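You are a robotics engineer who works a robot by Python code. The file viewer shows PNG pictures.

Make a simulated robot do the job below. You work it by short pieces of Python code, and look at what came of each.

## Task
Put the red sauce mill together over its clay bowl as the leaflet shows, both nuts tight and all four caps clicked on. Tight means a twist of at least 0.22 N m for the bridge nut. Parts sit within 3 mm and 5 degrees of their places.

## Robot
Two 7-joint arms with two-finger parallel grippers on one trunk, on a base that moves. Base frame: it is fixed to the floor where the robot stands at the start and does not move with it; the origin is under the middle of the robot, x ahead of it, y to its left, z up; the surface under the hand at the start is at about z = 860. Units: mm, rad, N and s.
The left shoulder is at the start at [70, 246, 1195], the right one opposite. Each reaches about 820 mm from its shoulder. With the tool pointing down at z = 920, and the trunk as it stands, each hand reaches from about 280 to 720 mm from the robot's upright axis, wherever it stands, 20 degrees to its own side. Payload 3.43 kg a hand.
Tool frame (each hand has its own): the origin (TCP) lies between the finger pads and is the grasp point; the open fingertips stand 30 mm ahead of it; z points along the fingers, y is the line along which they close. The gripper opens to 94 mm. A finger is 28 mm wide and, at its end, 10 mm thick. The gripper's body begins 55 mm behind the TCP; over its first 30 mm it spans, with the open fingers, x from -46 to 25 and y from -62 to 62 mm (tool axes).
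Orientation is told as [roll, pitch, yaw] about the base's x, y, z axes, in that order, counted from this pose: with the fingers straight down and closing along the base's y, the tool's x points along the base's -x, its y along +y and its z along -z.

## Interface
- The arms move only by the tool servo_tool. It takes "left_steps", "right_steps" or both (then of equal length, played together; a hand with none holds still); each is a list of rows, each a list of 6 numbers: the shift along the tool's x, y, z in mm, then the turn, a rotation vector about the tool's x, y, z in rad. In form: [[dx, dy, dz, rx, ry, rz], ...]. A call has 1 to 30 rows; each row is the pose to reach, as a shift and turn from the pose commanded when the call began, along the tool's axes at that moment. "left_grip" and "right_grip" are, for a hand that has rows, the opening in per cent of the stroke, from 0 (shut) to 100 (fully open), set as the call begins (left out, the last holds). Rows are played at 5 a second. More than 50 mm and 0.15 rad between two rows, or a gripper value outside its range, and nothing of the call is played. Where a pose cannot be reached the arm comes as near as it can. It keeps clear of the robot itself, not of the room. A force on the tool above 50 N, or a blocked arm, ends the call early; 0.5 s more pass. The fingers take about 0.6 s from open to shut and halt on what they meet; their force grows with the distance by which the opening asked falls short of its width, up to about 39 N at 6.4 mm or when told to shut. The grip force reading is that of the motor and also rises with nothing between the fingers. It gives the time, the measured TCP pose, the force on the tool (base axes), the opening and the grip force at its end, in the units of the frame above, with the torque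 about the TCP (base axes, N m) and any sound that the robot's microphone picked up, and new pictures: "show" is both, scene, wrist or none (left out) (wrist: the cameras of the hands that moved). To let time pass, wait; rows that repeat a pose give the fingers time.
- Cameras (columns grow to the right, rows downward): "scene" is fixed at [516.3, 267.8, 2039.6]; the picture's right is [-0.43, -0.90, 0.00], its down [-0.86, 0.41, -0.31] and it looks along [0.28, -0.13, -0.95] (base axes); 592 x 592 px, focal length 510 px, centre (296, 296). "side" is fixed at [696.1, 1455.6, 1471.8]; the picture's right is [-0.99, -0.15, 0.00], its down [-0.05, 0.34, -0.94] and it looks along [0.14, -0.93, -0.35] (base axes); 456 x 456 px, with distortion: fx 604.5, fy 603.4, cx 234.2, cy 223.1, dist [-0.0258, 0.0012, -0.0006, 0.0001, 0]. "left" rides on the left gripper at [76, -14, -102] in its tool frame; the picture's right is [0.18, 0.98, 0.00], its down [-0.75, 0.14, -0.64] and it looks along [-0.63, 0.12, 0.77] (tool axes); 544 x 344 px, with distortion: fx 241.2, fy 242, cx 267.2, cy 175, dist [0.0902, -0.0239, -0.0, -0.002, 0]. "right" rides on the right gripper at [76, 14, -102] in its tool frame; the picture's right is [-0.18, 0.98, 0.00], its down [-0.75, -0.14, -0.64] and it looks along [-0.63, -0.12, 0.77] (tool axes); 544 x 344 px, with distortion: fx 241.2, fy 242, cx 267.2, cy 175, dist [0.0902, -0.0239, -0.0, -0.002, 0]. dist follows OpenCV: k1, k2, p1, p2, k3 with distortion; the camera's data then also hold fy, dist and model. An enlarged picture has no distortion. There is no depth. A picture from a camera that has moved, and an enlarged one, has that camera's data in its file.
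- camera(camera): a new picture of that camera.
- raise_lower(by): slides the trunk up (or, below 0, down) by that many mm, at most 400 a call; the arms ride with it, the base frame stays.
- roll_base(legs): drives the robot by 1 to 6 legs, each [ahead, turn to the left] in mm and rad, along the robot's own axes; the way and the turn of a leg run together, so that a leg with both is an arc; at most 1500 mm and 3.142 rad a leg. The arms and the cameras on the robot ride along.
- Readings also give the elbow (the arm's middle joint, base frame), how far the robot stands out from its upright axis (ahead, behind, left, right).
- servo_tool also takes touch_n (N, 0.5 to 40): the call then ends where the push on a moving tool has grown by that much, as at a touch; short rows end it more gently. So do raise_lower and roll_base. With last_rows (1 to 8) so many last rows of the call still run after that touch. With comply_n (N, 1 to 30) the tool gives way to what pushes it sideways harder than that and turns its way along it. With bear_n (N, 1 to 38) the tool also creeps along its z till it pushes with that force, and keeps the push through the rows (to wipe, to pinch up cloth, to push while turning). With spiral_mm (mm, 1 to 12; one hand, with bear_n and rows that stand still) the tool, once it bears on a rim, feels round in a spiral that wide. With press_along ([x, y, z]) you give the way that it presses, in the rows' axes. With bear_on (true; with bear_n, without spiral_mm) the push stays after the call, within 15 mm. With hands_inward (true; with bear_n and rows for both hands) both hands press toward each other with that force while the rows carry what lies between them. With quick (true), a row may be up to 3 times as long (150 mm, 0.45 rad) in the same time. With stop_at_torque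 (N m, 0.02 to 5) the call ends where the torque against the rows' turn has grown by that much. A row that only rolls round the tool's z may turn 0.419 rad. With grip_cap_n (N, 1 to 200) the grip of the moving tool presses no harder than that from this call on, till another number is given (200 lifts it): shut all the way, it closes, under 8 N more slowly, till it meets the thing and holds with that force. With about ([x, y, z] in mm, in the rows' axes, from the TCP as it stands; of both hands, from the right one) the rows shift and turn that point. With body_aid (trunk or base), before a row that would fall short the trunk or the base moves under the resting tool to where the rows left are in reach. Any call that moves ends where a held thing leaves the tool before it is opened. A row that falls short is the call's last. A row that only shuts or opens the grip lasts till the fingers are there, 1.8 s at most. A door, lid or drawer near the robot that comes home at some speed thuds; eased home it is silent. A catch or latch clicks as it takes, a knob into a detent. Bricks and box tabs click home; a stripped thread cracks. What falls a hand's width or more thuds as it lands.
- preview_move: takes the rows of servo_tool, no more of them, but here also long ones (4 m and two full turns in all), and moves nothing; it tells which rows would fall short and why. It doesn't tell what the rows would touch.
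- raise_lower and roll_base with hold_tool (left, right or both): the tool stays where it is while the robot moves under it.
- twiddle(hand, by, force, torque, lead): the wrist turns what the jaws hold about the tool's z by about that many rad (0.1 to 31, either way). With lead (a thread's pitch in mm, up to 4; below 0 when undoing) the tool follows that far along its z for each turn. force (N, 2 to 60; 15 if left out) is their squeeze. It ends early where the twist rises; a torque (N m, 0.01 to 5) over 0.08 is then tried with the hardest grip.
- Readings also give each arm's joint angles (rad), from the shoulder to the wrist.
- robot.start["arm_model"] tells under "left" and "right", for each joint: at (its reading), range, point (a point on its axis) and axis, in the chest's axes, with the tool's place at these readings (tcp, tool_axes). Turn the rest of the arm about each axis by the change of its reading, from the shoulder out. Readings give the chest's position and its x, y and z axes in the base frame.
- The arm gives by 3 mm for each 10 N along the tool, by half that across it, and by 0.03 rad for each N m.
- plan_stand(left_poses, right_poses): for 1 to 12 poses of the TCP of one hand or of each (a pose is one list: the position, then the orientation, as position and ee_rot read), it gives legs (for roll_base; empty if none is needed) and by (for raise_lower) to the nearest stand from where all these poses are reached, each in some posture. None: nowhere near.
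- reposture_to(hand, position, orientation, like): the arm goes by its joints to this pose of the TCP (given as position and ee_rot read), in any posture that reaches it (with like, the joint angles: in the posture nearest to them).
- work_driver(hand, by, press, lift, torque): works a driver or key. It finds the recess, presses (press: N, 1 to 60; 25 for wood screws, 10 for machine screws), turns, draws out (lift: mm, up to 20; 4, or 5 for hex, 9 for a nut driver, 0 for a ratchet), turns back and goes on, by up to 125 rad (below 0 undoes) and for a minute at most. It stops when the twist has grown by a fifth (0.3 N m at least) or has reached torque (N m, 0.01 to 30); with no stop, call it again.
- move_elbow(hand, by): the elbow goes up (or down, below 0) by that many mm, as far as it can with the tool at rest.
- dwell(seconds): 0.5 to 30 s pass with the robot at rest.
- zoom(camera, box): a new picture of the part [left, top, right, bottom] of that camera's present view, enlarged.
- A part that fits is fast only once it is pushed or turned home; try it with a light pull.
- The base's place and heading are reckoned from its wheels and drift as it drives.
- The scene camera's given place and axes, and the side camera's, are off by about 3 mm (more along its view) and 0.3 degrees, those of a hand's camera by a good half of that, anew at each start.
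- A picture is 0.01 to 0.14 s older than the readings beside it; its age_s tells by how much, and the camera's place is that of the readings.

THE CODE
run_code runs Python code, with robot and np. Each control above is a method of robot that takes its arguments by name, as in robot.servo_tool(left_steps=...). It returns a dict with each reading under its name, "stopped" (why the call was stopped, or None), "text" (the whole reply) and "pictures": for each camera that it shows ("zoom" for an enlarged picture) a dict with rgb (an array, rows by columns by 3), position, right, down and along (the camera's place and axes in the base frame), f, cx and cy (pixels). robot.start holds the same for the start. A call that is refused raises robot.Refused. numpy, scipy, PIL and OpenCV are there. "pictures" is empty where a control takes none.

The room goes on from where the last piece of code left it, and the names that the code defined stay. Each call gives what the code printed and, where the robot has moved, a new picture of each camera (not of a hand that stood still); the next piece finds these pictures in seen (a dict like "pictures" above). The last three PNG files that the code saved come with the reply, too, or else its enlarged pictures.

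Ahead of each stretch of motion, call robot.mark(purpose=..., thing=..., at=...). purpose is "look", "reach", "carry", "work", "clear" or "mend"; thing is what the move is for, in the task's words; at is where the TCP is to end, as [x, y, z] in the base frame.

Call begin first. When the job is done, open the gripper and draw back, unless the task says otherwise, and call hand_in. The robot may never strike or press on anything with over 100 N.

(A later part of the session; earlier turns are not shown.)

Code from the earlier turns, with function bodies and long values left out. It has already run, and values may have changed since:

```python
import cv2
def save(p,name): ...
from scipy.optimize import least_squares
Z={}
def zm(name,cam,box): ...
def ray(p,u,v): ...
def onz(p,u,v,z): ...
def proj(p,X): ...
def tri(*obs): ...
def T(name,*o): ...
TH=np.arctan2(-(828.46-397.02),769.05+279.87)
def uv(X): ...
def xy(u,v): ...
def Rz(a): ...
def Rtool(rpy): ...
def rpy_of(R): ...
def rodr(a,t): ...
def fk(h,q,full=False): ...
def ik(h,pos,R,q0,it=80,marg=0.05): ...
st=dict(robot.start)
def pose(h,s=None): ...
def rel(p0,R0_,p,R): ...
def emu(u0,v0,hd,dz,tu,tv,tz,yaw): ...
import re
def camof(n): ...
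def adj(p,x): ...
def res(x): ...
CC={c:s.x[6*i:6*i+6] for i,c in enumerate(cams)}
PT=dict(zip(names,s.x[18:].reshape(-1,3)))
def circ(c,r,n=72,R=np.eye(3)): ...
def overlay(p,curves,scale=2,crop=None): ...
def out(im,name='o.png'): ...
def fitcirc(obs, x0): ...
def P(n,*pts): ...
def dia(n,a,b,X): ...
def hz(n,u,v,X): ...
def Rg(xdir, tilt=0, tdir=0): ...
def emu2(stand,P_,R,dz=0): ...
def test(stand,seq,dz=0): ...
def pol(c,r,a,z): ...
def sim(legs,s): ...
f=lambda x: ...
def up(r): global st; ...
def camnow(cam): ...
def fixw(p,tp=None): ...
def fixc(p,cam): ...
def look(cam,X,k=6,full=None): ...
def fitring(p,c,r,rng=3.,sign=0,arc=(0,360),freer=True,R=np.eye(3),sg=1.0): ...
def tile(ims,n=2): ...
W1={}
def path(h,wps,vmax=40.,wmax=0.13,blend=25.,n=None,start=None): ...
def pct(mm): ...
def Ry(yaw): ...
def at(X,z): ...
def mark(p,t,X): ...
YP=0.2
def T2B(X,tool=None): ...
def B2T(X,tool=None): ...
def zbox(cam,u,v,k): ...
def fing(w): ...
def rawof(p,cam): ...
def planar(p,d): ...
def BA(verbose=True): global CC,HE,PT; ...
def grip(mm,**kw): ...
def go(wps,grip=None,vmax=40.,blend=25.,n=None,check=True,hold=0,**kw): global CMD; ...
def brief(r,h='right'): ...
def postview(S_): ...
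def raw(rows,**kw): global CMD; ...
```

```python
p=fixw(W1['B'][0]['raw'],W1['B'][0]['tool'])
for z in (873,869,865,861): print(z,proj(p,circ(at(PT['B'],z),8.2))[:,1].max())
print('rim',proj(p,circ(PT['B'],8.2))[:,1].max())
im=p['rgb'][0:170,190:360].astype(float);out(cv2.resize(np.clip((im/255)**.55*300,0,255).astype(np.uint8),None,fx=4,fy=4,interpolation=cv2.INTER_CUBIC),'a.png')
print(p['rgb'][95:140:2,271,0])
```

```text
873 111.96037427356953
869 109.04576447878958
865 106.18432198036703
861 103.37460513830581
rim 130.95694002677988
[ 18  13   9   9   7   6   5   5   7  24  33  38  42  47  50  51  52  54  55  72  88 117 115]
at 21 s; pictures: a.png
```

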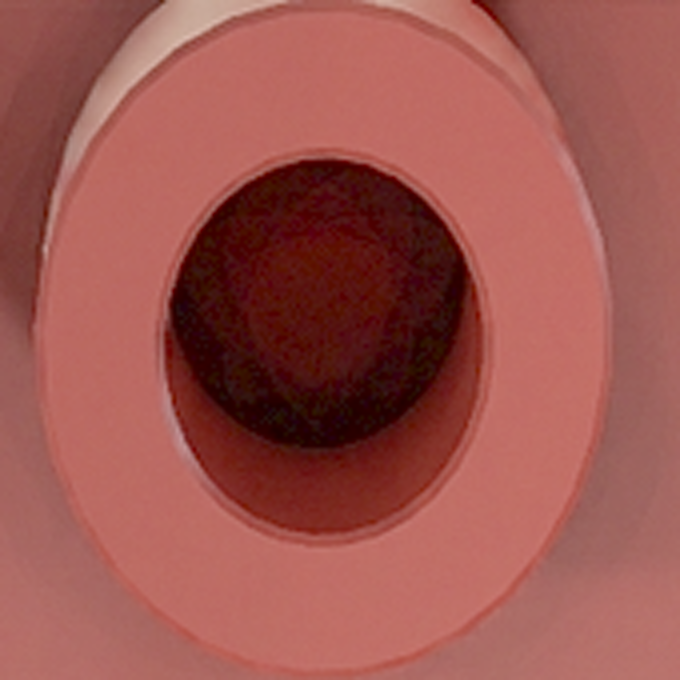

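```python
r=raw([[0,0,2,0,0,0],[0,0,4.5,0,0,0]])
mark('clear','post',at(PT['A'],1085))
grip(40)
CMD=[pose('right')[0],Ry(YP)]
mark('reach','post',at(PT['p2t'],1005))
go([(at(CMD[0],1100),None),(at(PT['p2t'],1100),Ry(YP)),(at(PT['p2t'],1072),None)],blend=20)
def tipview(X,r=2.6,rng=3):
    p=look('right',X,6);c,rr,s_=fitring(p,X,r,rng,0);print('tip',c,c-X,round(rr,2),round(s_,2),'tool',B2T(c));return p,c,rr
p,c2,rr=tipview(PT['p2t'])
ps=look('side',at(PT['A'],1010),6)
out(tile([overlay(p,[circ(c2,rr,24),circ(at(c2,1017.5),7.7,24)],1),overlay(ps,[circ(at(PT['A'],1037),2.8,12),circ(at(PT['A'],1020),7.7,24)],1)]),'a.png')
```

```text
t 21.7 stop: None pos [ 991.9  276.4 1008.8] rpy [0.003, -0.001, 0.198] F [-0.6, -0.7, 1.4] T [-0.06, -0.01, -0.02] w 15.1 g 38.7 q [2.05, 0.21, 0.5, 1.0, -0.18, -1.4, 0.74] trunk 1193.8
t 22.2 stop: None pos [ 993.6  275.4 1005.9] rpy [0.003, -0.001, 0.198] F [0.6, -0.3, 0.1] T [0.03, -0.03, -0.01] w 39.8 g 0.0 q [2.04, 0.21, 0.5, 1.0, -0.18, -1.4, 0.74] trunk 1193.1
t 25.7 stop: None pos [ 783.7   67.  1071. ] rpy [0.001, -0.006, 0.201] F [0.7, -0.1, 0.4] T [0.03, -0.03, 0.0] w 39.8 g 0.1 q [2.97, 1.47, 0.34, 2.15, -0.72, -2.03, 1.32] trunk 1191.7
   err [-2.11  0.06 -1.  ] [0.0022, -0.0057, 0.001]
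tip [ 787.27   68.09 1034.32] [1.46 1.15 0.  ] 2.78 0.51 tool [-3.5   0.32 36.7 ]
at 26 s; pictures: scene, right, side, a.png
```

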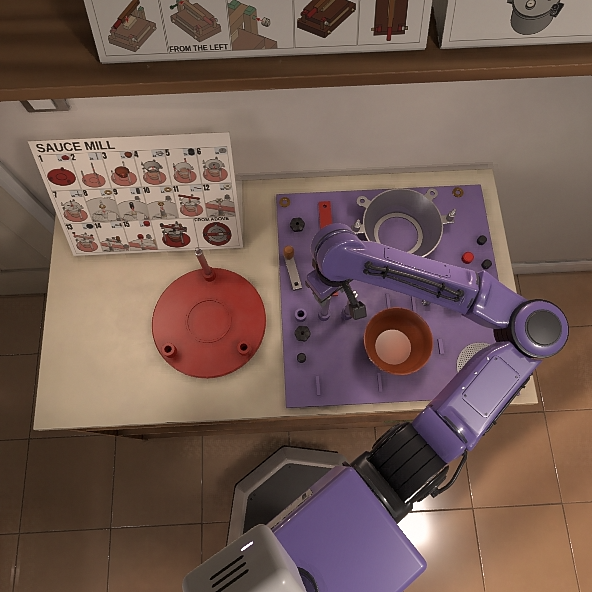

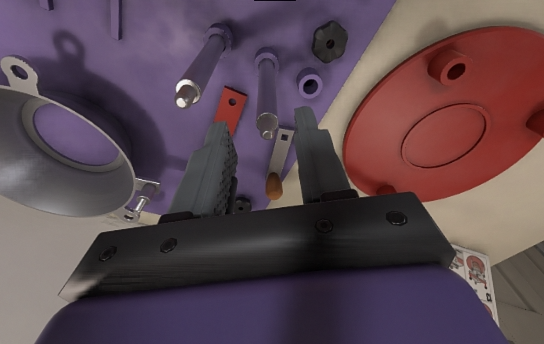

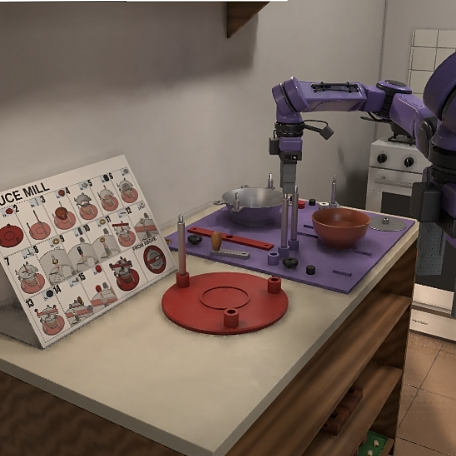

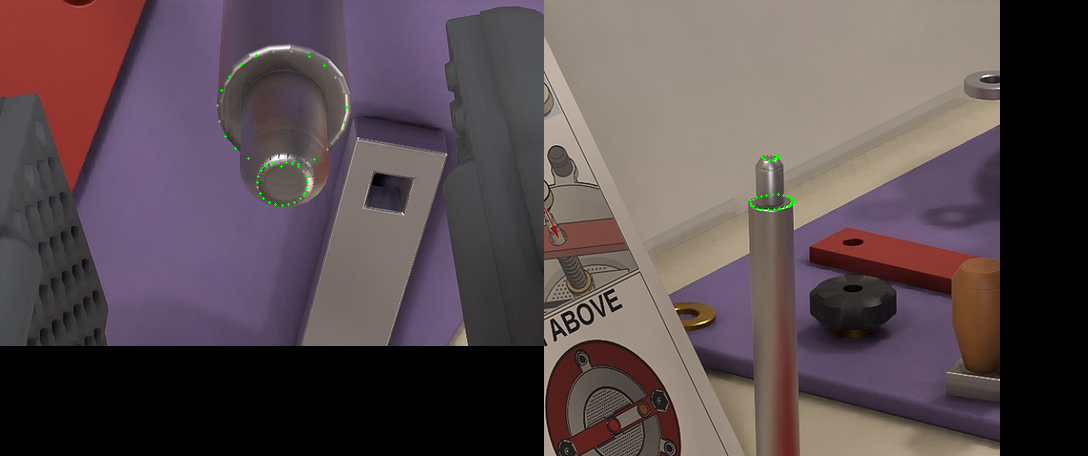

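```python
def corr(X): # command that brings the measured TCP to X
    return np.array(X,float)+CMD[0]-pose('right')[0]
t=corr(at(c2-[0.6,0,0],1005))
go([(at(t,1055),Ry(YP)),(t,None)],vmax=30,blend=8)
grip(0);zg=pose('right')[0][2];inh=B2T(at(c2-[0.4,0,0],867));print('in hand',inh)
mark('carry','post',at(PT['C'],1008))
tR=Ry(YP);t=PT['C']-tR@[inh[0],0,0]
go([(at(CMD[0],1070),None),(at(t,1062),Ry(YP)),(at(t,1046),None)],blend=20)
def postview(S_):
    pw=look('right',at(S_,903),6);ps=look('side',at(S_,925),6)
    out(overlay(pw,[],2),'a.png');out(overlay(ps,[],2),'b.png');return pw,ps
pw,ps=postview(PT['C'])
```

```text
t 27.1 stop: None pos [ 787.2   67.5 1007.4] rpy [0.001, -0.006, 0.201] F [0.8, -0.5, 0.3] T [0.01, 0.02, -0.02] w 39.8 g 0.1 q [2.63, 1.51, 0.5, 2.16, -0.95, -1.85, 1.23] trunk 1192.9
   err [-1.58 -0.54  1.4 ] [0.0022, -0.0057, 0.001]
t 27.6 stop: None pos [ 787.2   67.7 1007.3] rpy [0.003, -0.006, 0.201] F [-0.5, 1.9, 0.6] T [0.05, 0.04, -0.01] w 15.2 g 38.8 q [2.64, 1.51, 0.5, 2.16, -0.95, -1.85, 1.23] trunk 1192.8
in hand [  1.09   0.03 140.3 ]
t 30.9 stop: None pos [ 859.5  427.2 1047.4] rpy [0.001, -0.004, 0.201] F [0.7, 0.7, -1.4] T [0.01, 0.01, -0.03] w 15.1 g 38.9 q [2.08, 0.17, 0.98, 1.33, -0.5, -1.51, 1.37] trunk 1193.1
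   err [-1.99  0.33  1.4 ] [0.0018, -0.0037, 0.001]
at 31 s; pictures: scene, right, side, a.png, b.png
```

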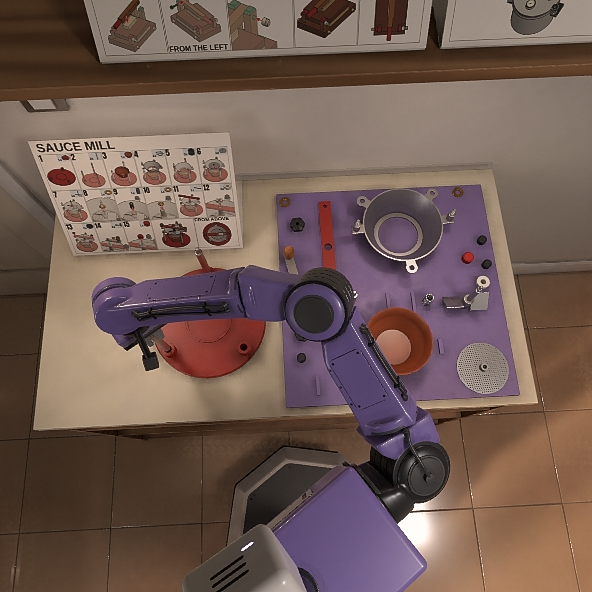

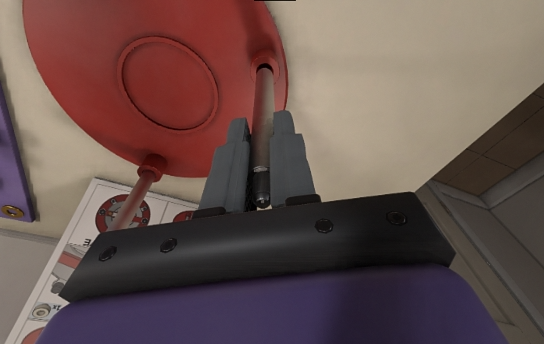

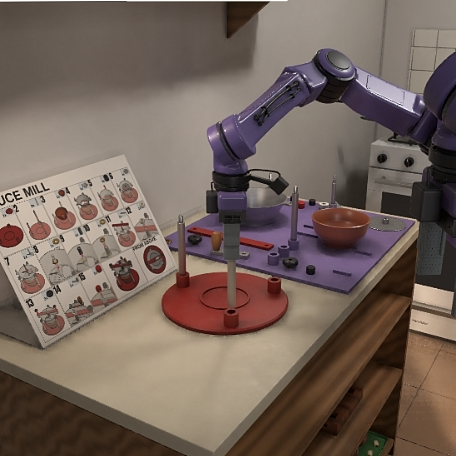

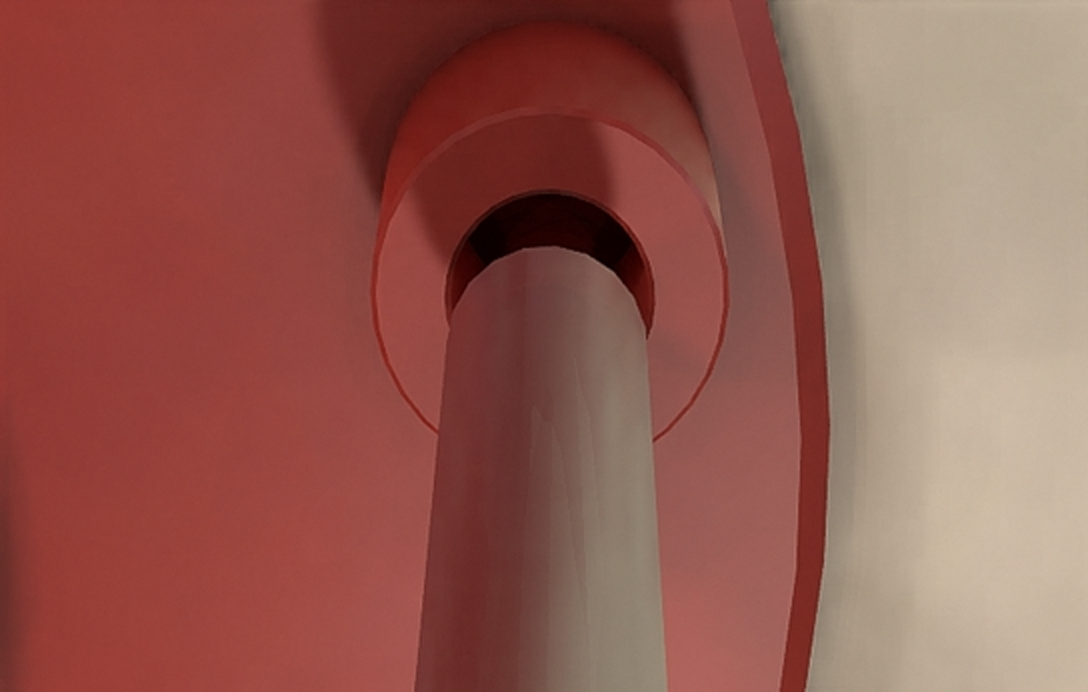

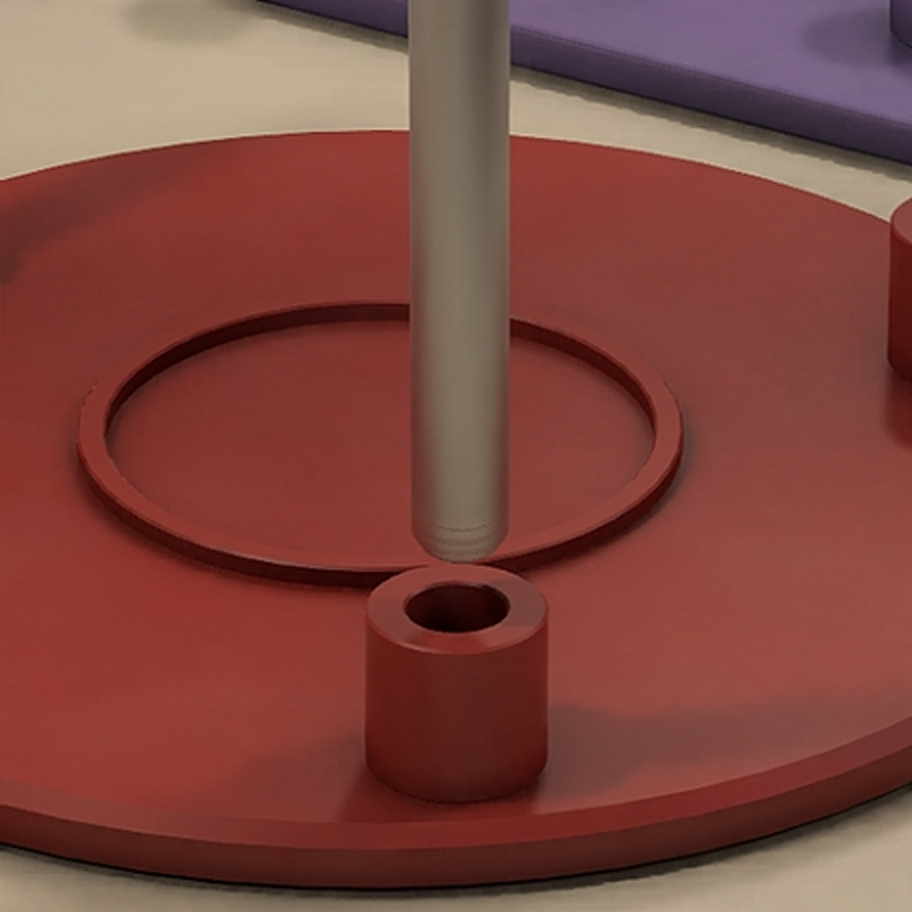

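```python
c=CMD[0]+[0.5,0.2,0]
def touchdown(c,zend,f,vmax=5,**kw):
    global CMD
    R=CMD[1];r=go([(at(c,CMD[0][2]-min(4,(CMD[0][2]-zend)/3)),None),(at(c,zend),None)],vmax=vmax,blend=2,touch_n=f,**kw)
    if r['stopped']: CMD=[at(c,pose('right')[0][2]),R]
    return r
r=touchdown(c,1000,10)
assert abs(pose('right')[0][2]-(zg+3))<2.5
mark('clear','post',at(PT['C'],1085))
grip(40);CMD[0][2]=pose('right')[0][2]
mark('reach','post',at(PT['p3t'],1005))
go([(at(CMD[0],1100),None),(at(PT['p3t']+[2.5,0,0],1100),Ry(YP)),(at(PT['p3t']+[2.5,0,0],1072),None)],blend=20)
p,c3,rr=tipview(PT['p3t'])
ps=look('side',at(PT['C'],1010),6)
out(tile([overlay(p,[circ(c3,rr,24),circ(at(c3,1017.5),7.7,24)],1),overlay(ps,[circ(at(PT['C'],1037),2.8,12),circ(at(PT['C'],1020),7.7,24)],1)]),'a.png')
```

```text
t 34.1 stop: stopped in row 12 (right hand): the force on the tool changed by as much as was asked; the commanded pose now lies on the row's line, as far along as the tool got pos [ 861.2  427.6 1007.1] rpy [0.003, -0.004, 0.201] F [-0.5, 0.9, -0.3] T [0.08, -0.03, 0.0] w 15.1 g 39.1 q [2.02, 0.17, 0.96, 1.34, -0.57, -1.43, 1.36] trunk 1193.0
   > stopped in row 12 (right hand): the force on the tool changed by as much as was asked; the commanded pose now lies on the row's line, as far along as the tool got
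   (cmd rebased)
Traceback (most recent call last):
  File "code33", line 9, in <module>
    assert abs(pose('right')[0][2]-(zg+3))<2.5
           ^^^^^^^^^^^^^^^^^^^^^^^^^^^^^^^^^^^
AssertionError
at 34 s; pictures: scene, right, side
```

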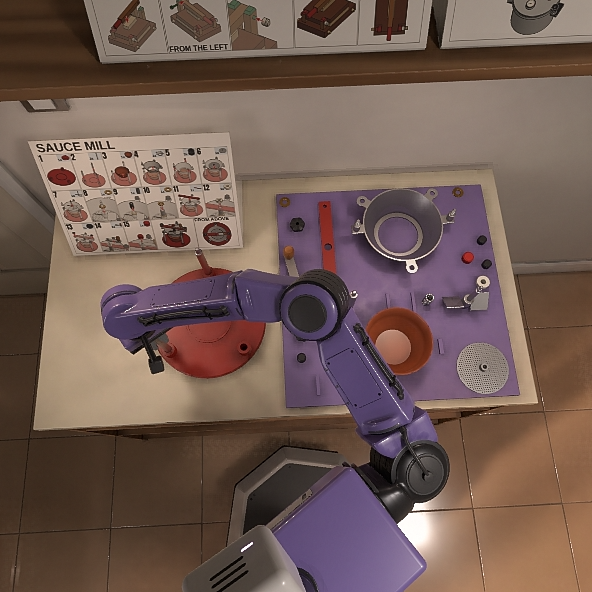

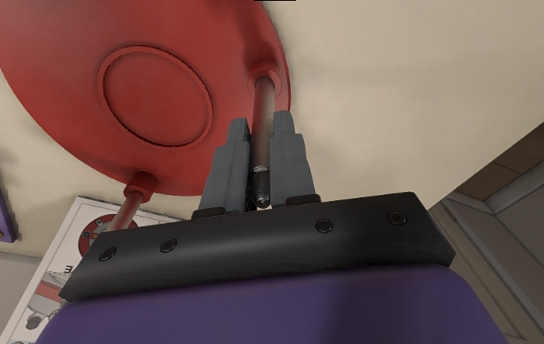

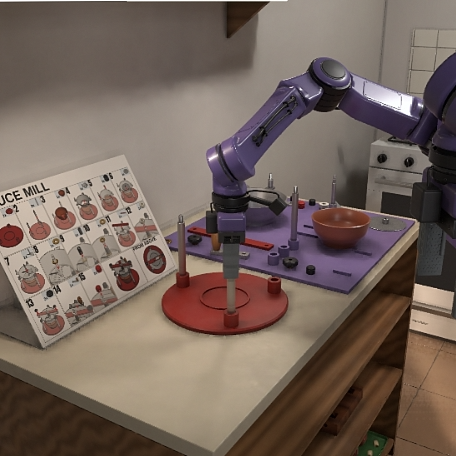

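```python
mark('clear','post',at(PT['C'],1085))
grip(40);CMD[0][2]=pose('right')[0][2]
mark('reach','post',at(PT['p3t'],1005))
go([(at(CMD[0],1100),None),(at(PT['p3t']+[2.5,0,0],1100),Ry(YP)),(at(PT['p3t']+[2.5,0,0],1072),None)],blend=20)
p,c3,rr=tipview(PT['p3t'])
ps=look('side',at(PT['C'],1010),6)
out(tile([overlay(p,[circ(c3,rr,24),circ(at(c3,1017.5),7.7,24)],1),overlay(ps,[circ(at(PT['C'],1037),2.8,12),circ(at(PT['C'],1020),7.7,24)],1)]),'a.png')
```

```text
t 34.6 stop: None pos [ 859.7  427.6 1006.5] rpy [0.004, -0.004, 0.2] F [0.7, -0.1, -0.6] T [0.02, 0.02, -0.02] w 40.0 g 0.2 q [2.01, 0.17, 0.95, 1.34, -0.58, -1.42, 1.36] trunk 1193.2
t 38.4 stop: None pos [ 765.3   16.8 1069.7] rpy [0.004, -0.004, 0.2] F [1.3, 0.0, -0.3] T [0.02, 0.01, -0.02] w 40.0 g 0.2 q [2.59, 1.75, 0.83, 2.17, -0.64, -2.39, 1.42] trunk 1193.5
   err [-2.15  0.93 -2.3 ] [0.0047, -0.0031, 0.0]
tip [ 767.14   17.31 1034.26] [2.19 1.44 0.  ] 2.74 0.46 tool [-1.77 -0.01 35.45]
at 38 s; pictures: scene, right, side, a.png
```

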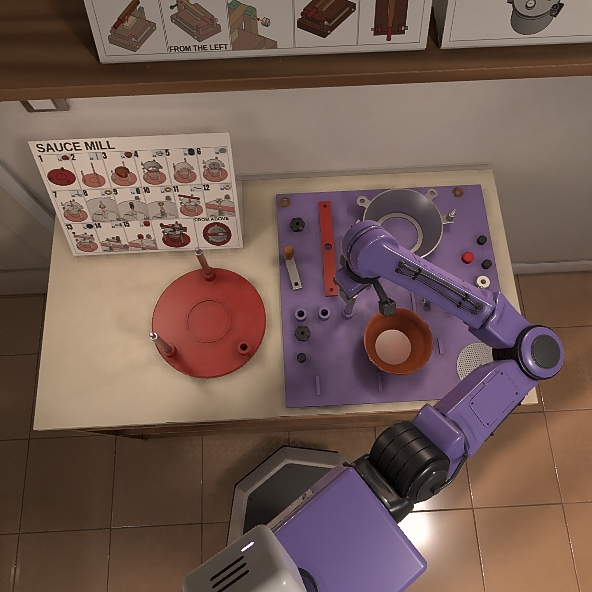

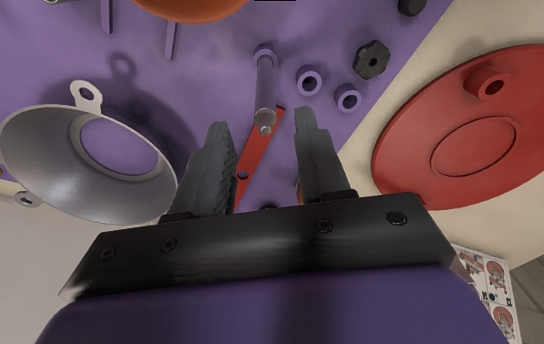

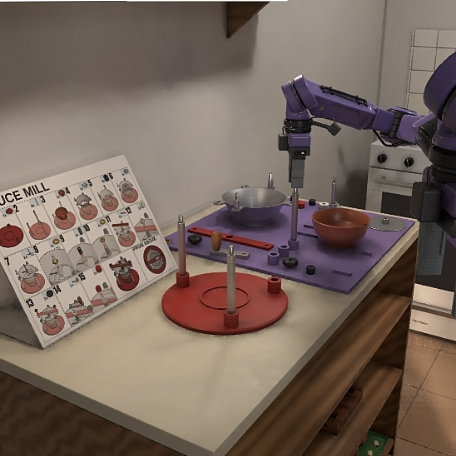

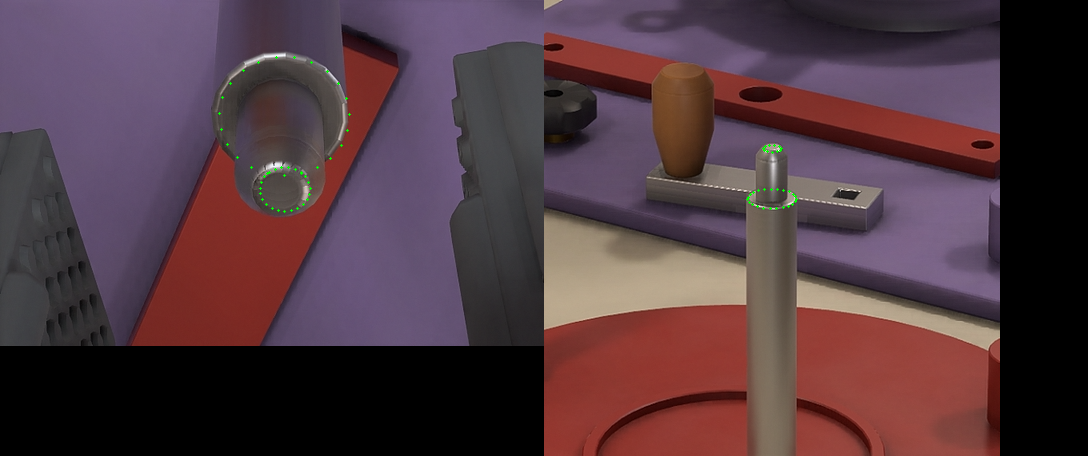

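```python
def brief(r,h='right'):
    print('t',r['t'],'stop:',bool(r['stopped']),'pos',np.array(r[h+'_position']),'rpy',np.round(r[h+'_ee_rot'],3).tolist(),'F',r[h+'_ft_force'],'T',r[h+'_wrist_torque'],'w',r[h+'_width'],'g',r[h+'_grasp_force'],'q',np.round(r[h+'_joint angles'],2).tolist(),'elb',uv(r[h+'_elbow']).round(0),r[h+'_elbow'][2],'trunk',r['chest position'][2])
    for l in r['text'].split('\n'):
        if l.strip() and not re.match(r'(t:|left_|right_|trunk travel|robot x|stands out|chest |left joints|right joints)',l): print('   >',l)
brief(st)
assert st['right_elbow'][2]>1100
t=corr(at(c3-[0.5,0,0],1005));t[2]=1005.5
go([(at(t,1055),Ry(YP)),(t,None)],vmax=30,blend=8)
grip(0);zg=pose('right')[0][2];inh=B2T(at(c3-[0.4,0,0],867));print('in hand',inh)
mark('carry','post',at(PT['B'],1008))
tR=Ry(YP);t=PT['B']-tR@[inh[0],0,0]+[2,-0.3,0]
go([(at(CMD[0],1070),None),(at(t,1062),Ry(YP)),(at(t,1046),None)],blend=20)
pw,ps=postview(PT['B'])
```

```text
t 38.4 stop: False pos [ 765.3   16.8 1069.7] rpy [0.004, -0.004, 0.2] F [1.3, 0.0, -0.3] T [0.02, 0.01, -0.02] w 40.0 g 0.2 q [2.59, 1.75, 0.83, 2.17, -0.64, -2.39, 1.42] elb [534.  33.] 1158.7 trunk 1193.5
t 39.9 stop: False pos [ 764.9   14.8 1006.2] rpy [0.002, -0.006, 0.2] F [0.4, -0.3, 0.3] T [-0.01, -0.01, -0.01] w 40.0 g 0.1 q [2.6, 1.84, 0.65, 2.2, -0.91, -2.22, 1.28] elb [520.  29.] 1131.5 trunk 1191.3
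   (cmd rebased)
t 40.5 stop: False pos [ 764.9   15.3 1006. ] rpy [0.005, -0.006, 0.2] F [0.5, 0.6, -0.1] T [0.12, 0.01, 0.0] w 15.2 g 39.2 q [2.6, 1.84, 0.65, 2.2, -0.91, -2.22, 1.28] elb [520.  29.] 1131.5 trunk 1191.3
in hand [ -1.37   0.91 139.02]
t 43.3 stop: False pos [ 793.7  269.5 1042.5] rpy [0.002, 0.007, 0.199] F [-0.3, -0.2, -0.8] T [0.01, 0.0, -0.03] w 15.1 g 39.1 q [2.28, 0.74, 0.89, 1.99, -0.72, -1.48, 1.45] elb [620. 231.] 1329.7 trunk 1193.2
   (cmd rebased)
at 43 s; pictures: scene, right, side, a.png, b.png
```

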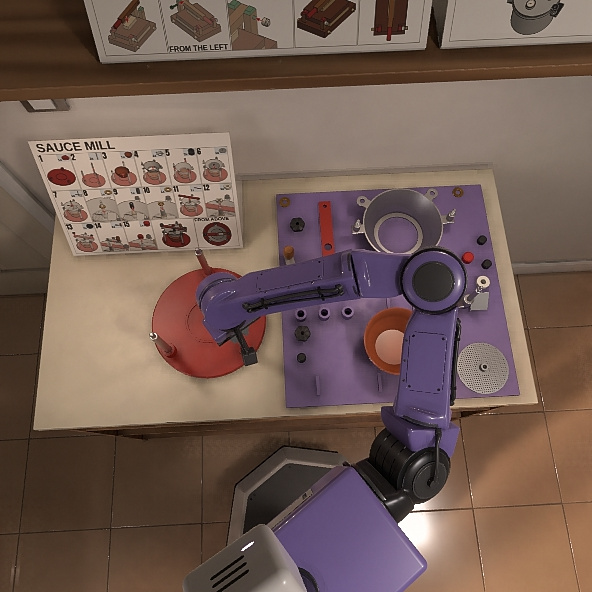

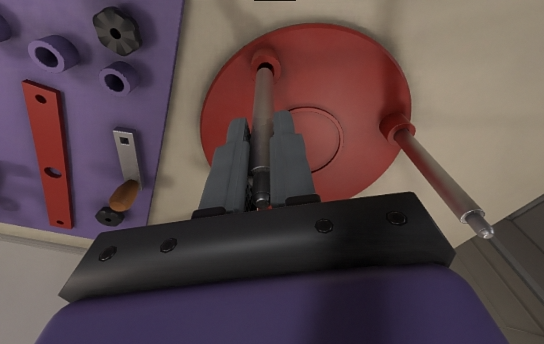

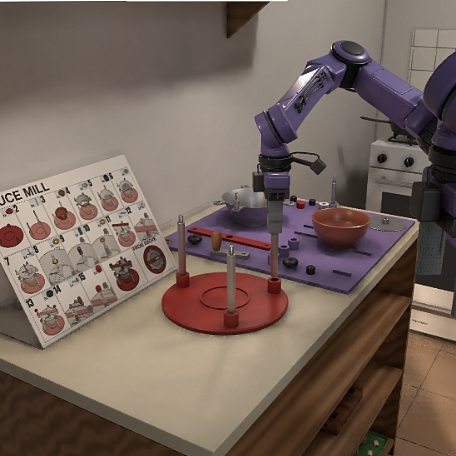

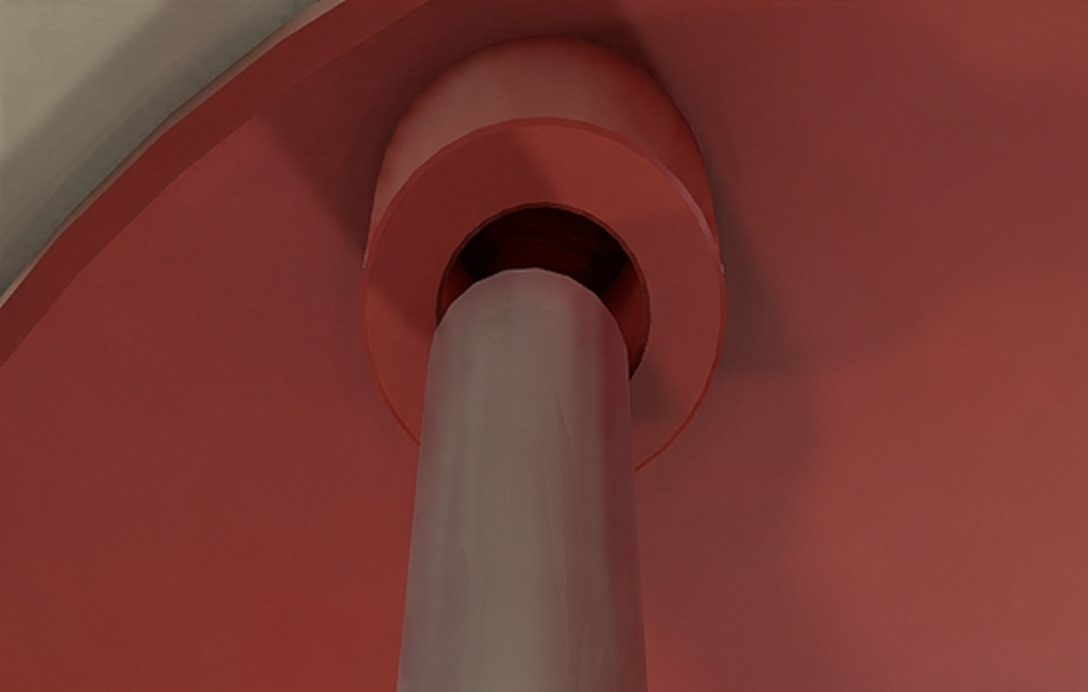

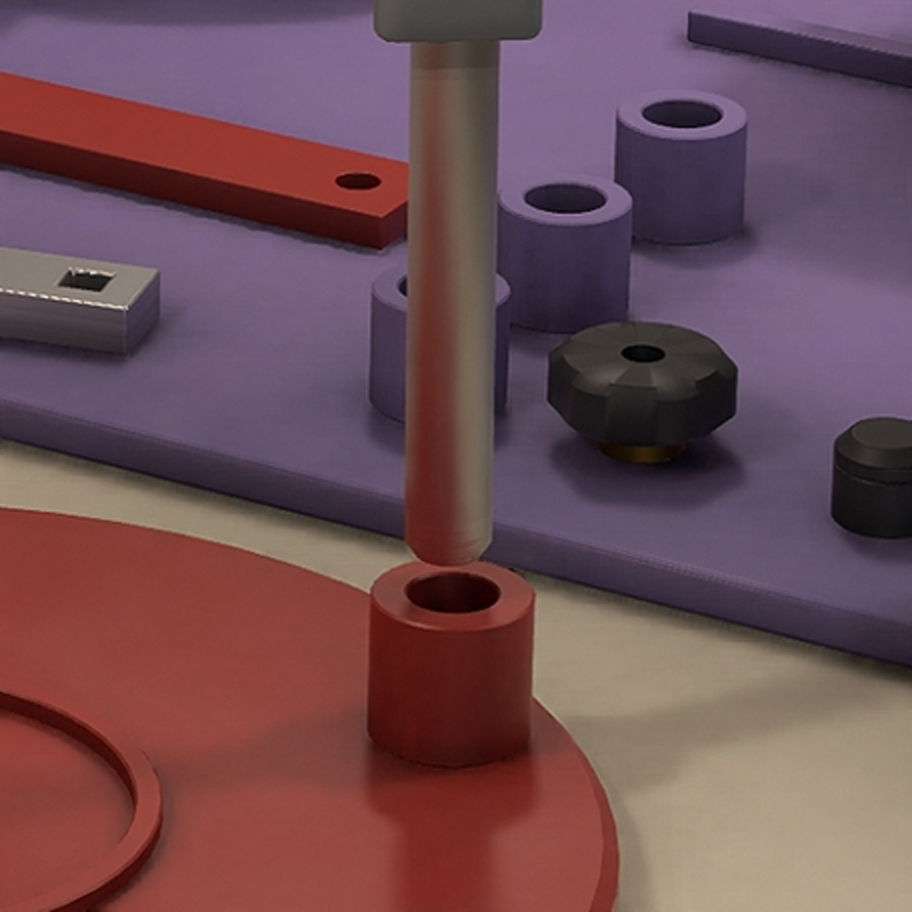

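```python
tp,tR=pose('right')
c=CMD[0]+1.3*tR[:,1]+[-0.9,0,0]
r=touchdown(c,1000,10)
assert pose('right')[0][2]<zg+6
mark('clear','post',at(PT['B'],1085))
grip(40);CMD[0][2]=pose('right')[0][2]
# measure the bowl again with the calibrated fixed cameras
ZA={n:adj(p,CC[camof(n)]) for n,p in Z.items() if camof(n) in ('scene','side') and n not in('t','t2','t3')}
b,e=fitcirc(P('c_bowl',(84,285),(285,93),(503,310),(305,501),(440,160))+P('s_b3',(56,160),(412,181),(280,227),(200,107)),[620,-60,935,75]);print('bowl rim',b,uv(b),e);BOWL=b
h,e=fitcirc(P('c_hop',(69,243),(270,56),(502,262),(300,447),(150,395),(440,395))+P('s_hop',(50,194),(240,256),(250,135)),[895,-194,931,90]);print('hop rim',h,uv(h),e);HOP=h
def ccen(a,b,c):
    s=least_squares(lambda x:[np.linalg.norm(p[:2]-x[:2])-x[2] for p in(a,b,c)],[a[0],b[1],100]);return s.x
CB=ccen(PT['A'],PT['B'],PT['C']);CH=ccen(PT['earN'],PT['earL'],PT['earR']);print(CB,CH)
print(fitcirc(P('c5',(186,275),(290,175),(393,273),(290,376))+P('s_base',(141,226),(308,227),(225,188)),[893,318,870,50]))
pb=look('side',at(BOWL,905),6)
prof=[(76,937),(74.2,927),(72.4,917),(70.6,907),(68.8,897),(58,882),(45,870),(45,866.7)]
out(overlay(pb,[circ(at(BOWL,z),r,90) for r,z in prof],2),'a.png')
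```

```text
t 46.2 stop: True pos [ 792.1  271.4 1007.2] rpy [0.0, 0.007, 0.199] F [-0.1, 0.4, 0.5] T [-0.1, -0.07, -0.02] w 15.1 g 39.4 q [2.21, 0.73, 0.87, 2.0, -0.82, -1.4, 1.46] elb [628. 238.] 1319.1 trunk 1192.8
   > stopped in row 11 (right hand): the force on the tool changed by as much as was asked; the commanded pose now lies on the row's line, as far along as the tool got
   (cmd rebased)
t 47.0 stop: False pos [ 792.4  270.3 1006.2] rpy [-0.001, 0.004, 0.198] F [0.3, 0.2, 0.2] T [-0.01, 0.01, -0.01] w 40.2 g 0.1 q [2.21, 0.73, 0.87, 2.0, -0.82, -1.4, 1.46] elb [628. 238.] 1319.1 trunk 1192.9
bowl rim [647.52 -43.87 937.44  76.25] [615.53 205.74] [-0.1 -0.1 -0.1 -0.5 -0.   0.   0.4  0.2  0.2]
hop rim [ 892.69 -193.17  932.2    95.08] [899.06 160.93] [ 0.4  0.1  0.6  0.4  0.1 -0.1  0.3 -0.9 -0.8]
[891.71 318.81 112.28] [ 893.11 -193.42  112.44]
(array([891.82, 318.58, 870.33,  53.78]), array([ 0.2,  0.8, -0.2, -0.1, -0.7,  0.2, -0.1]))
at 47 s; pictures: scene, right, side, a.png
```

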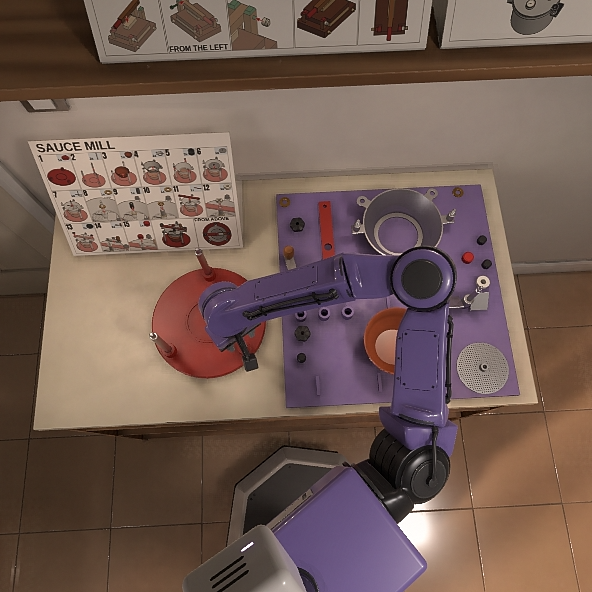

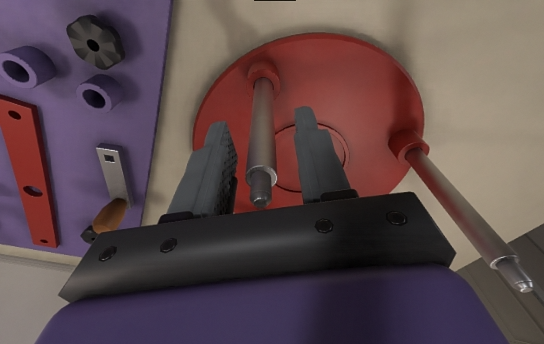

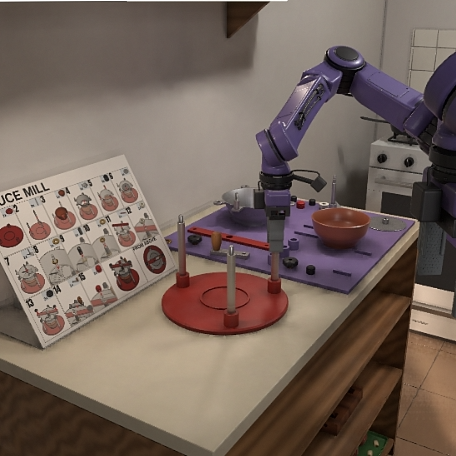

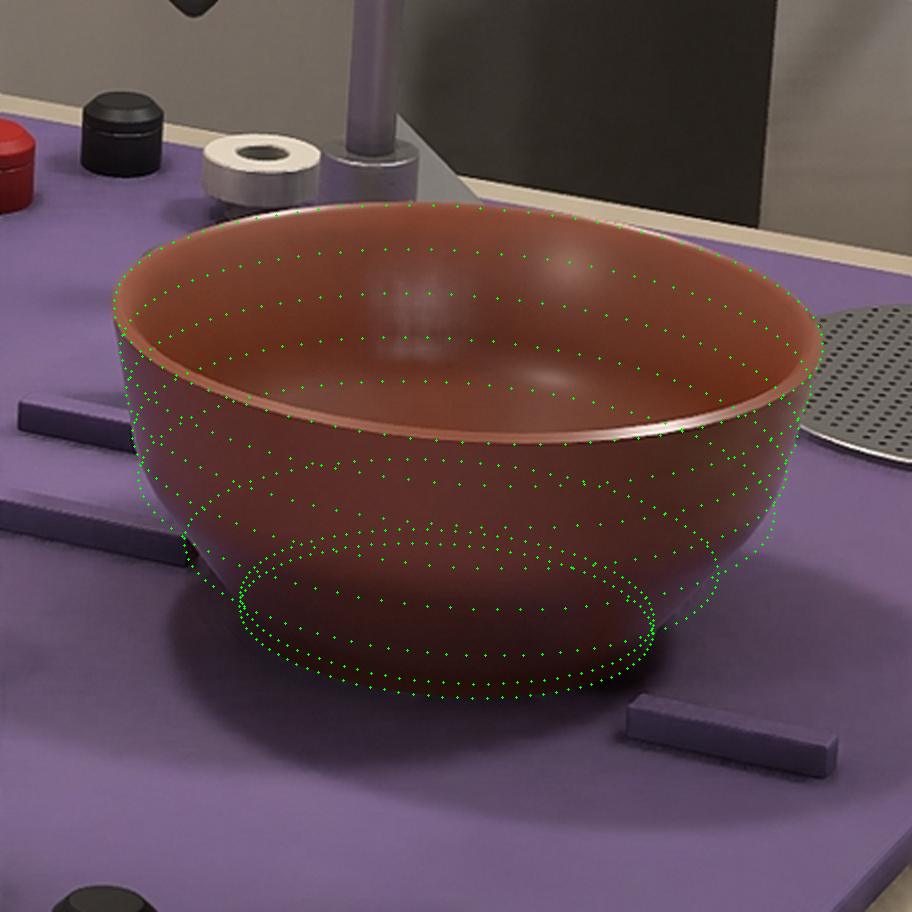

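```python
THD=np.degrees(TH)
def RT(x,tilt=0,td=0): return Rg(x+THD,tilt,td+THD)
def ed(a): a=np.radians(a+THD);return np.array([np.cos(a),np.sin(a),0])
def W(u,v,z): return at(xy(u,v),z)
phi=-10;Rb=RT(phi-90,10,phi);Gb=at(BOWL,937)+73.4*ed(phi)
CMD=[pose('right')[0]+[0,0,0],Rtool([0.001,0.003,0.199])]
mark('reach','clay bowl',Gb)
go([(at(CMD[0],1090),None),(W(690,400,1075),RT(235,4,-10)),(Gb-75*Rb[:,2],Rb),(Gb-45*Rb[:,2],None)],blend=22)
pw=look('right',T2B([0,20,60])[0],1.6)
c,rr,s_=fitring(pw,at(BOWL,937.4),76.2,4,0,arc=(-90,60),freer=False);print(c,rr,s_,B2T(Gb))
out(overlay(pw,[circ(at(BOWL,937.4),76.2,120),circ(at(BOWL,937.4),72.2,120)],2),'a.png')
```

```text
t 50.4 stop: False pos [716.6 -85.  984.4] rpy [0.176, 0.004, 1.004] F [0.2, 0.5, 0.1] T [-0.01, 0.01, 0.0] w 40.2 g 0.1 q [2.32, 2.08, 0.98, 2.07, -0.71, -2.5, 0.3] elb [455.   9.] 1099.5 trunk 1192.9
   err [0.48 2.34 3.08] [-0.0026, 0.0034, -0.002]
[648.76 -41.24 937.4 ] 76.2 0.39663783201570985 [ 2.06 -1.45 47.9 ]
at 50 s; pictures: scene, right, side, a.png
```

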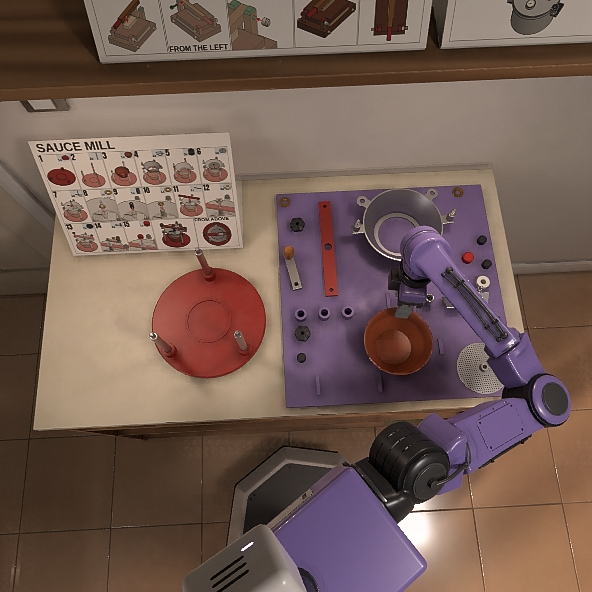

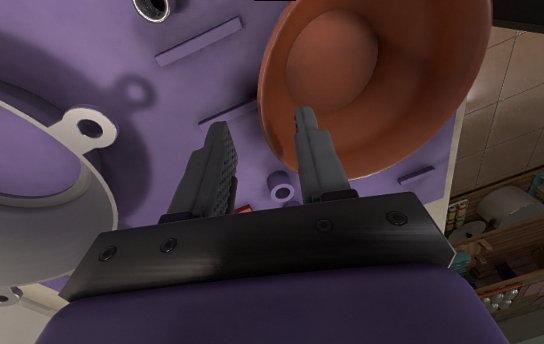

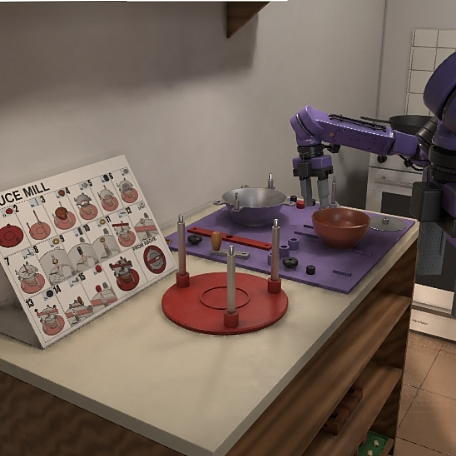

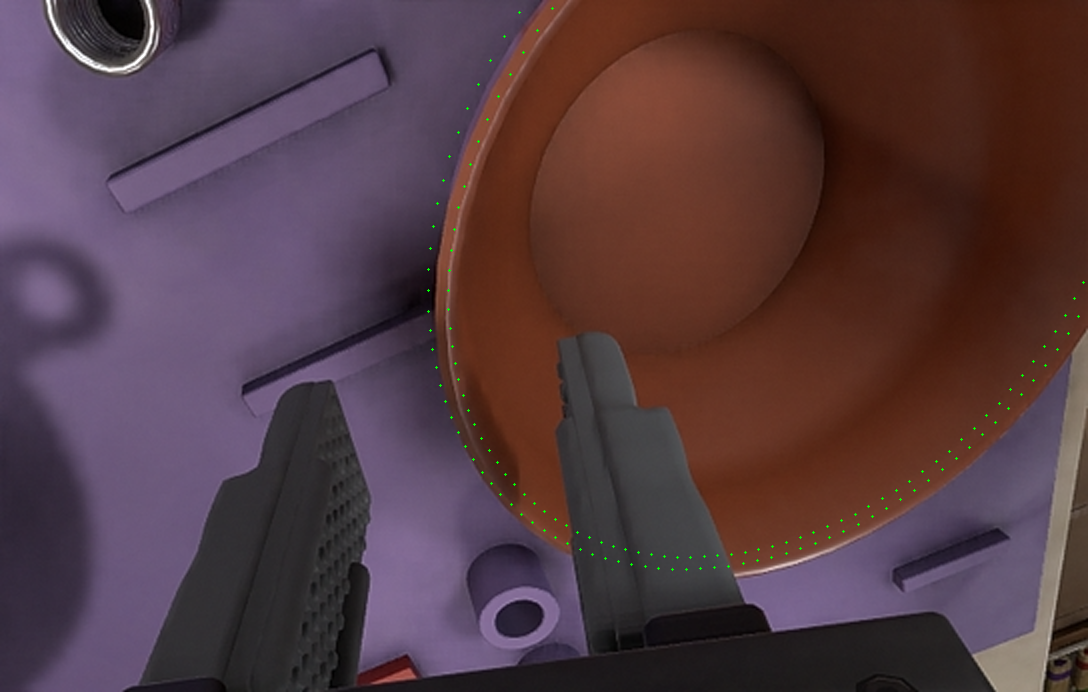

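```python
def prev(wps):
    print(robot.preview_move(right_steps=[[float(x) for x in rel(CMD[0],CMD[1],p,R)] for p,R in wps])['text'])
G=CMD[0]+47*CMD[1][:,2]
ph2=-60;Rb2=RT(ph2-90,10,ph2);Gb2=at(CB,940)+73.4*ed(ph2)
prev([(G,Rb),(G+[0,0,70],Rb),(W(770,370,1125),RT(235,10,-35)),(at(Gb2,1125),Rb2),(Gb2,Rb2)])
go([(G,None)],vmax=22)
grip(0)
BH=B2T(at(BOWL,867));print('bowl foot in tool',BH)
pb=look('side',at(BOWL,915),5)
out(overlay(pb,[circ(at(BOWL,937.4),76.2,90),circ(at(BOWL,866.7),45,90)],2),'a.png')
```

```text
every row is in reach
t 51.8 stop: False pos [709.7 -82.2 937.2] rpy [0.173, 0.004, 1.005] F [0.5, -0.8, -0.6] T [0.01, 0.01, 0.0] w 40.2 g 0.0 q [2.39, 2.18, 0.84, 2.08, -0.91, -2.41, 0.2] elb [441.  15.] 1073.8 trunk 1192.9
   err [0.47 0.77 2.17] [-0.0042, 0.0008, -0.001]
t 52.6 stop: False pos [709.1 -81.6 936.5] rpy [0.174, 0.004, 1.005] F [0.1, -0.2, 0.9] T [0.01, 0.03, 0.01] w 7.9 g 38.8 q [2.39, 2.18, 0.84, 2.08, -0.91, -2.41, 0.2] elb [441.  15.] 1073.8 trunk 1192.9
bowl foot in tool [ 0.89 59.09 80.96]
at 53 s; pictures: scene, right, side, a.png
```

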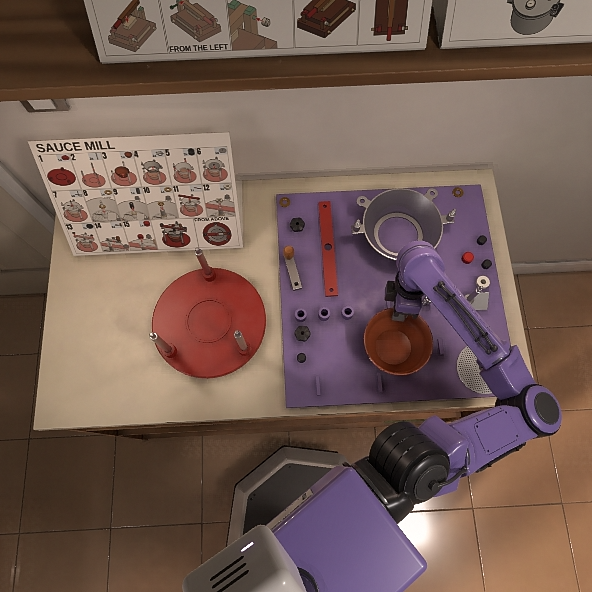

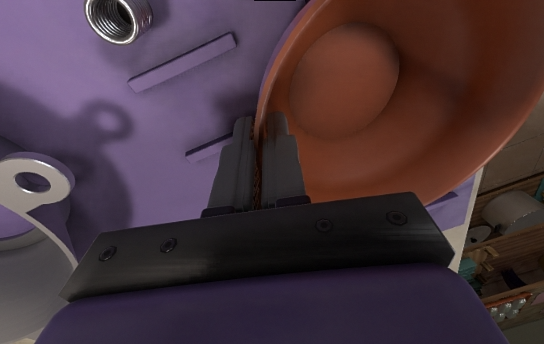

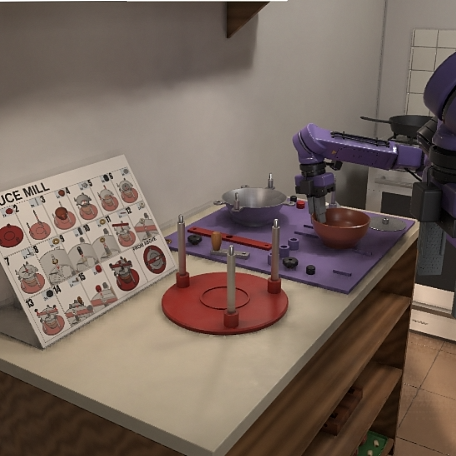

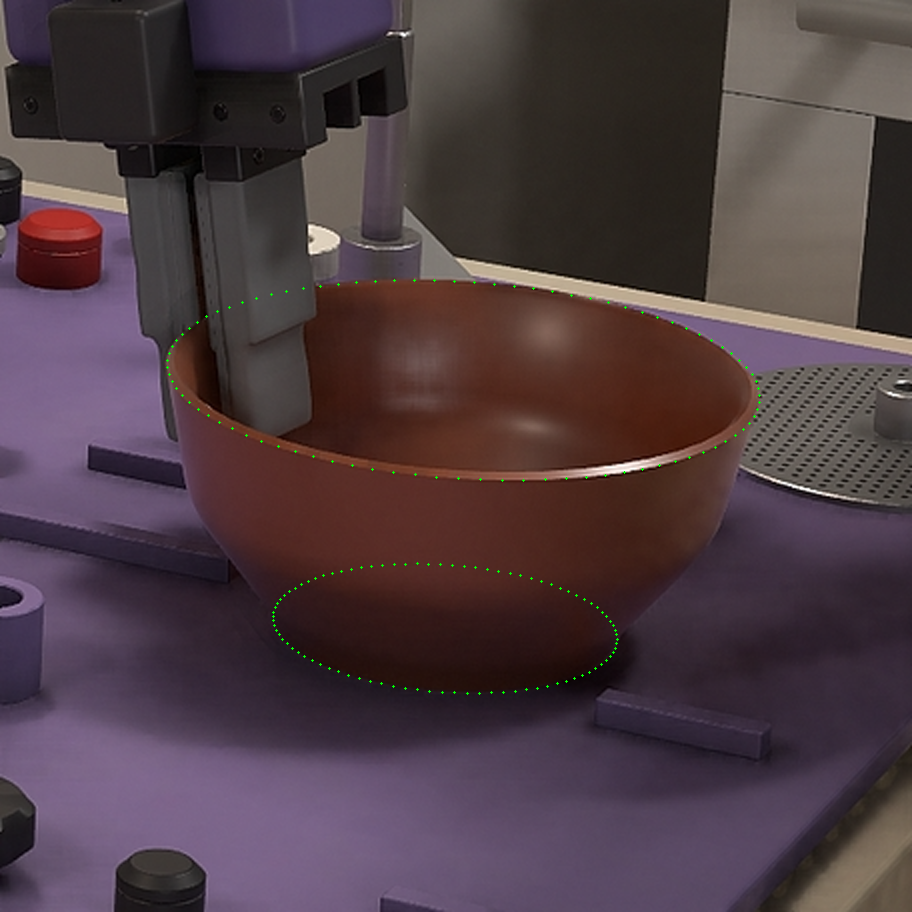

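```python
Rb2=Rz(np.radians(ph2-phi))@Rb
Gb2=at(CB,870)-Rb2@BH
mark('carry','clay bowl',Gb2)
go([(CMD[0]+[0,0,75],Rb),(W(765,370,1128),Rz(np.radians(-25))@Rb),(at(Gb2,1128),Rb2),(at(Gb2,958),Rb2)],vmax=34,blend=25)
foot=T2B(BH)[0];print(foot)
pb=look('side',at(CB,915),5);pc=look('scene',at(CB,920),5)
out(overlay(pb,[circ(foot+[0,0,70.5],76.2,90),circ(foot,45,90)],2),'a.png');out(overlay(pc,[circ(foot+[0,0,70.5],76.2,90)],2),'b.png')
```

```text
t 57.6 stop: False pos [901.5 248.1 959.8] rpy [0.17, 0.0, 0.139] F [-1.1, 0.4, -2.6] T [-0.17, -0.04, 0.01] w 8.0 g 39.2 q [1.83, 0.8, 1.09, 1.58, -0.87, -1.36, 1.15] elb [650. 240.] 1239.1 trunk 1193.7
   err [-0.69  0.77  1.8 ] [-0.0045, -0.0006, 0.0056]
[890.65 319.21 890.01]
at 58 s; pictures: scene, right, side, a.png, b.png
```

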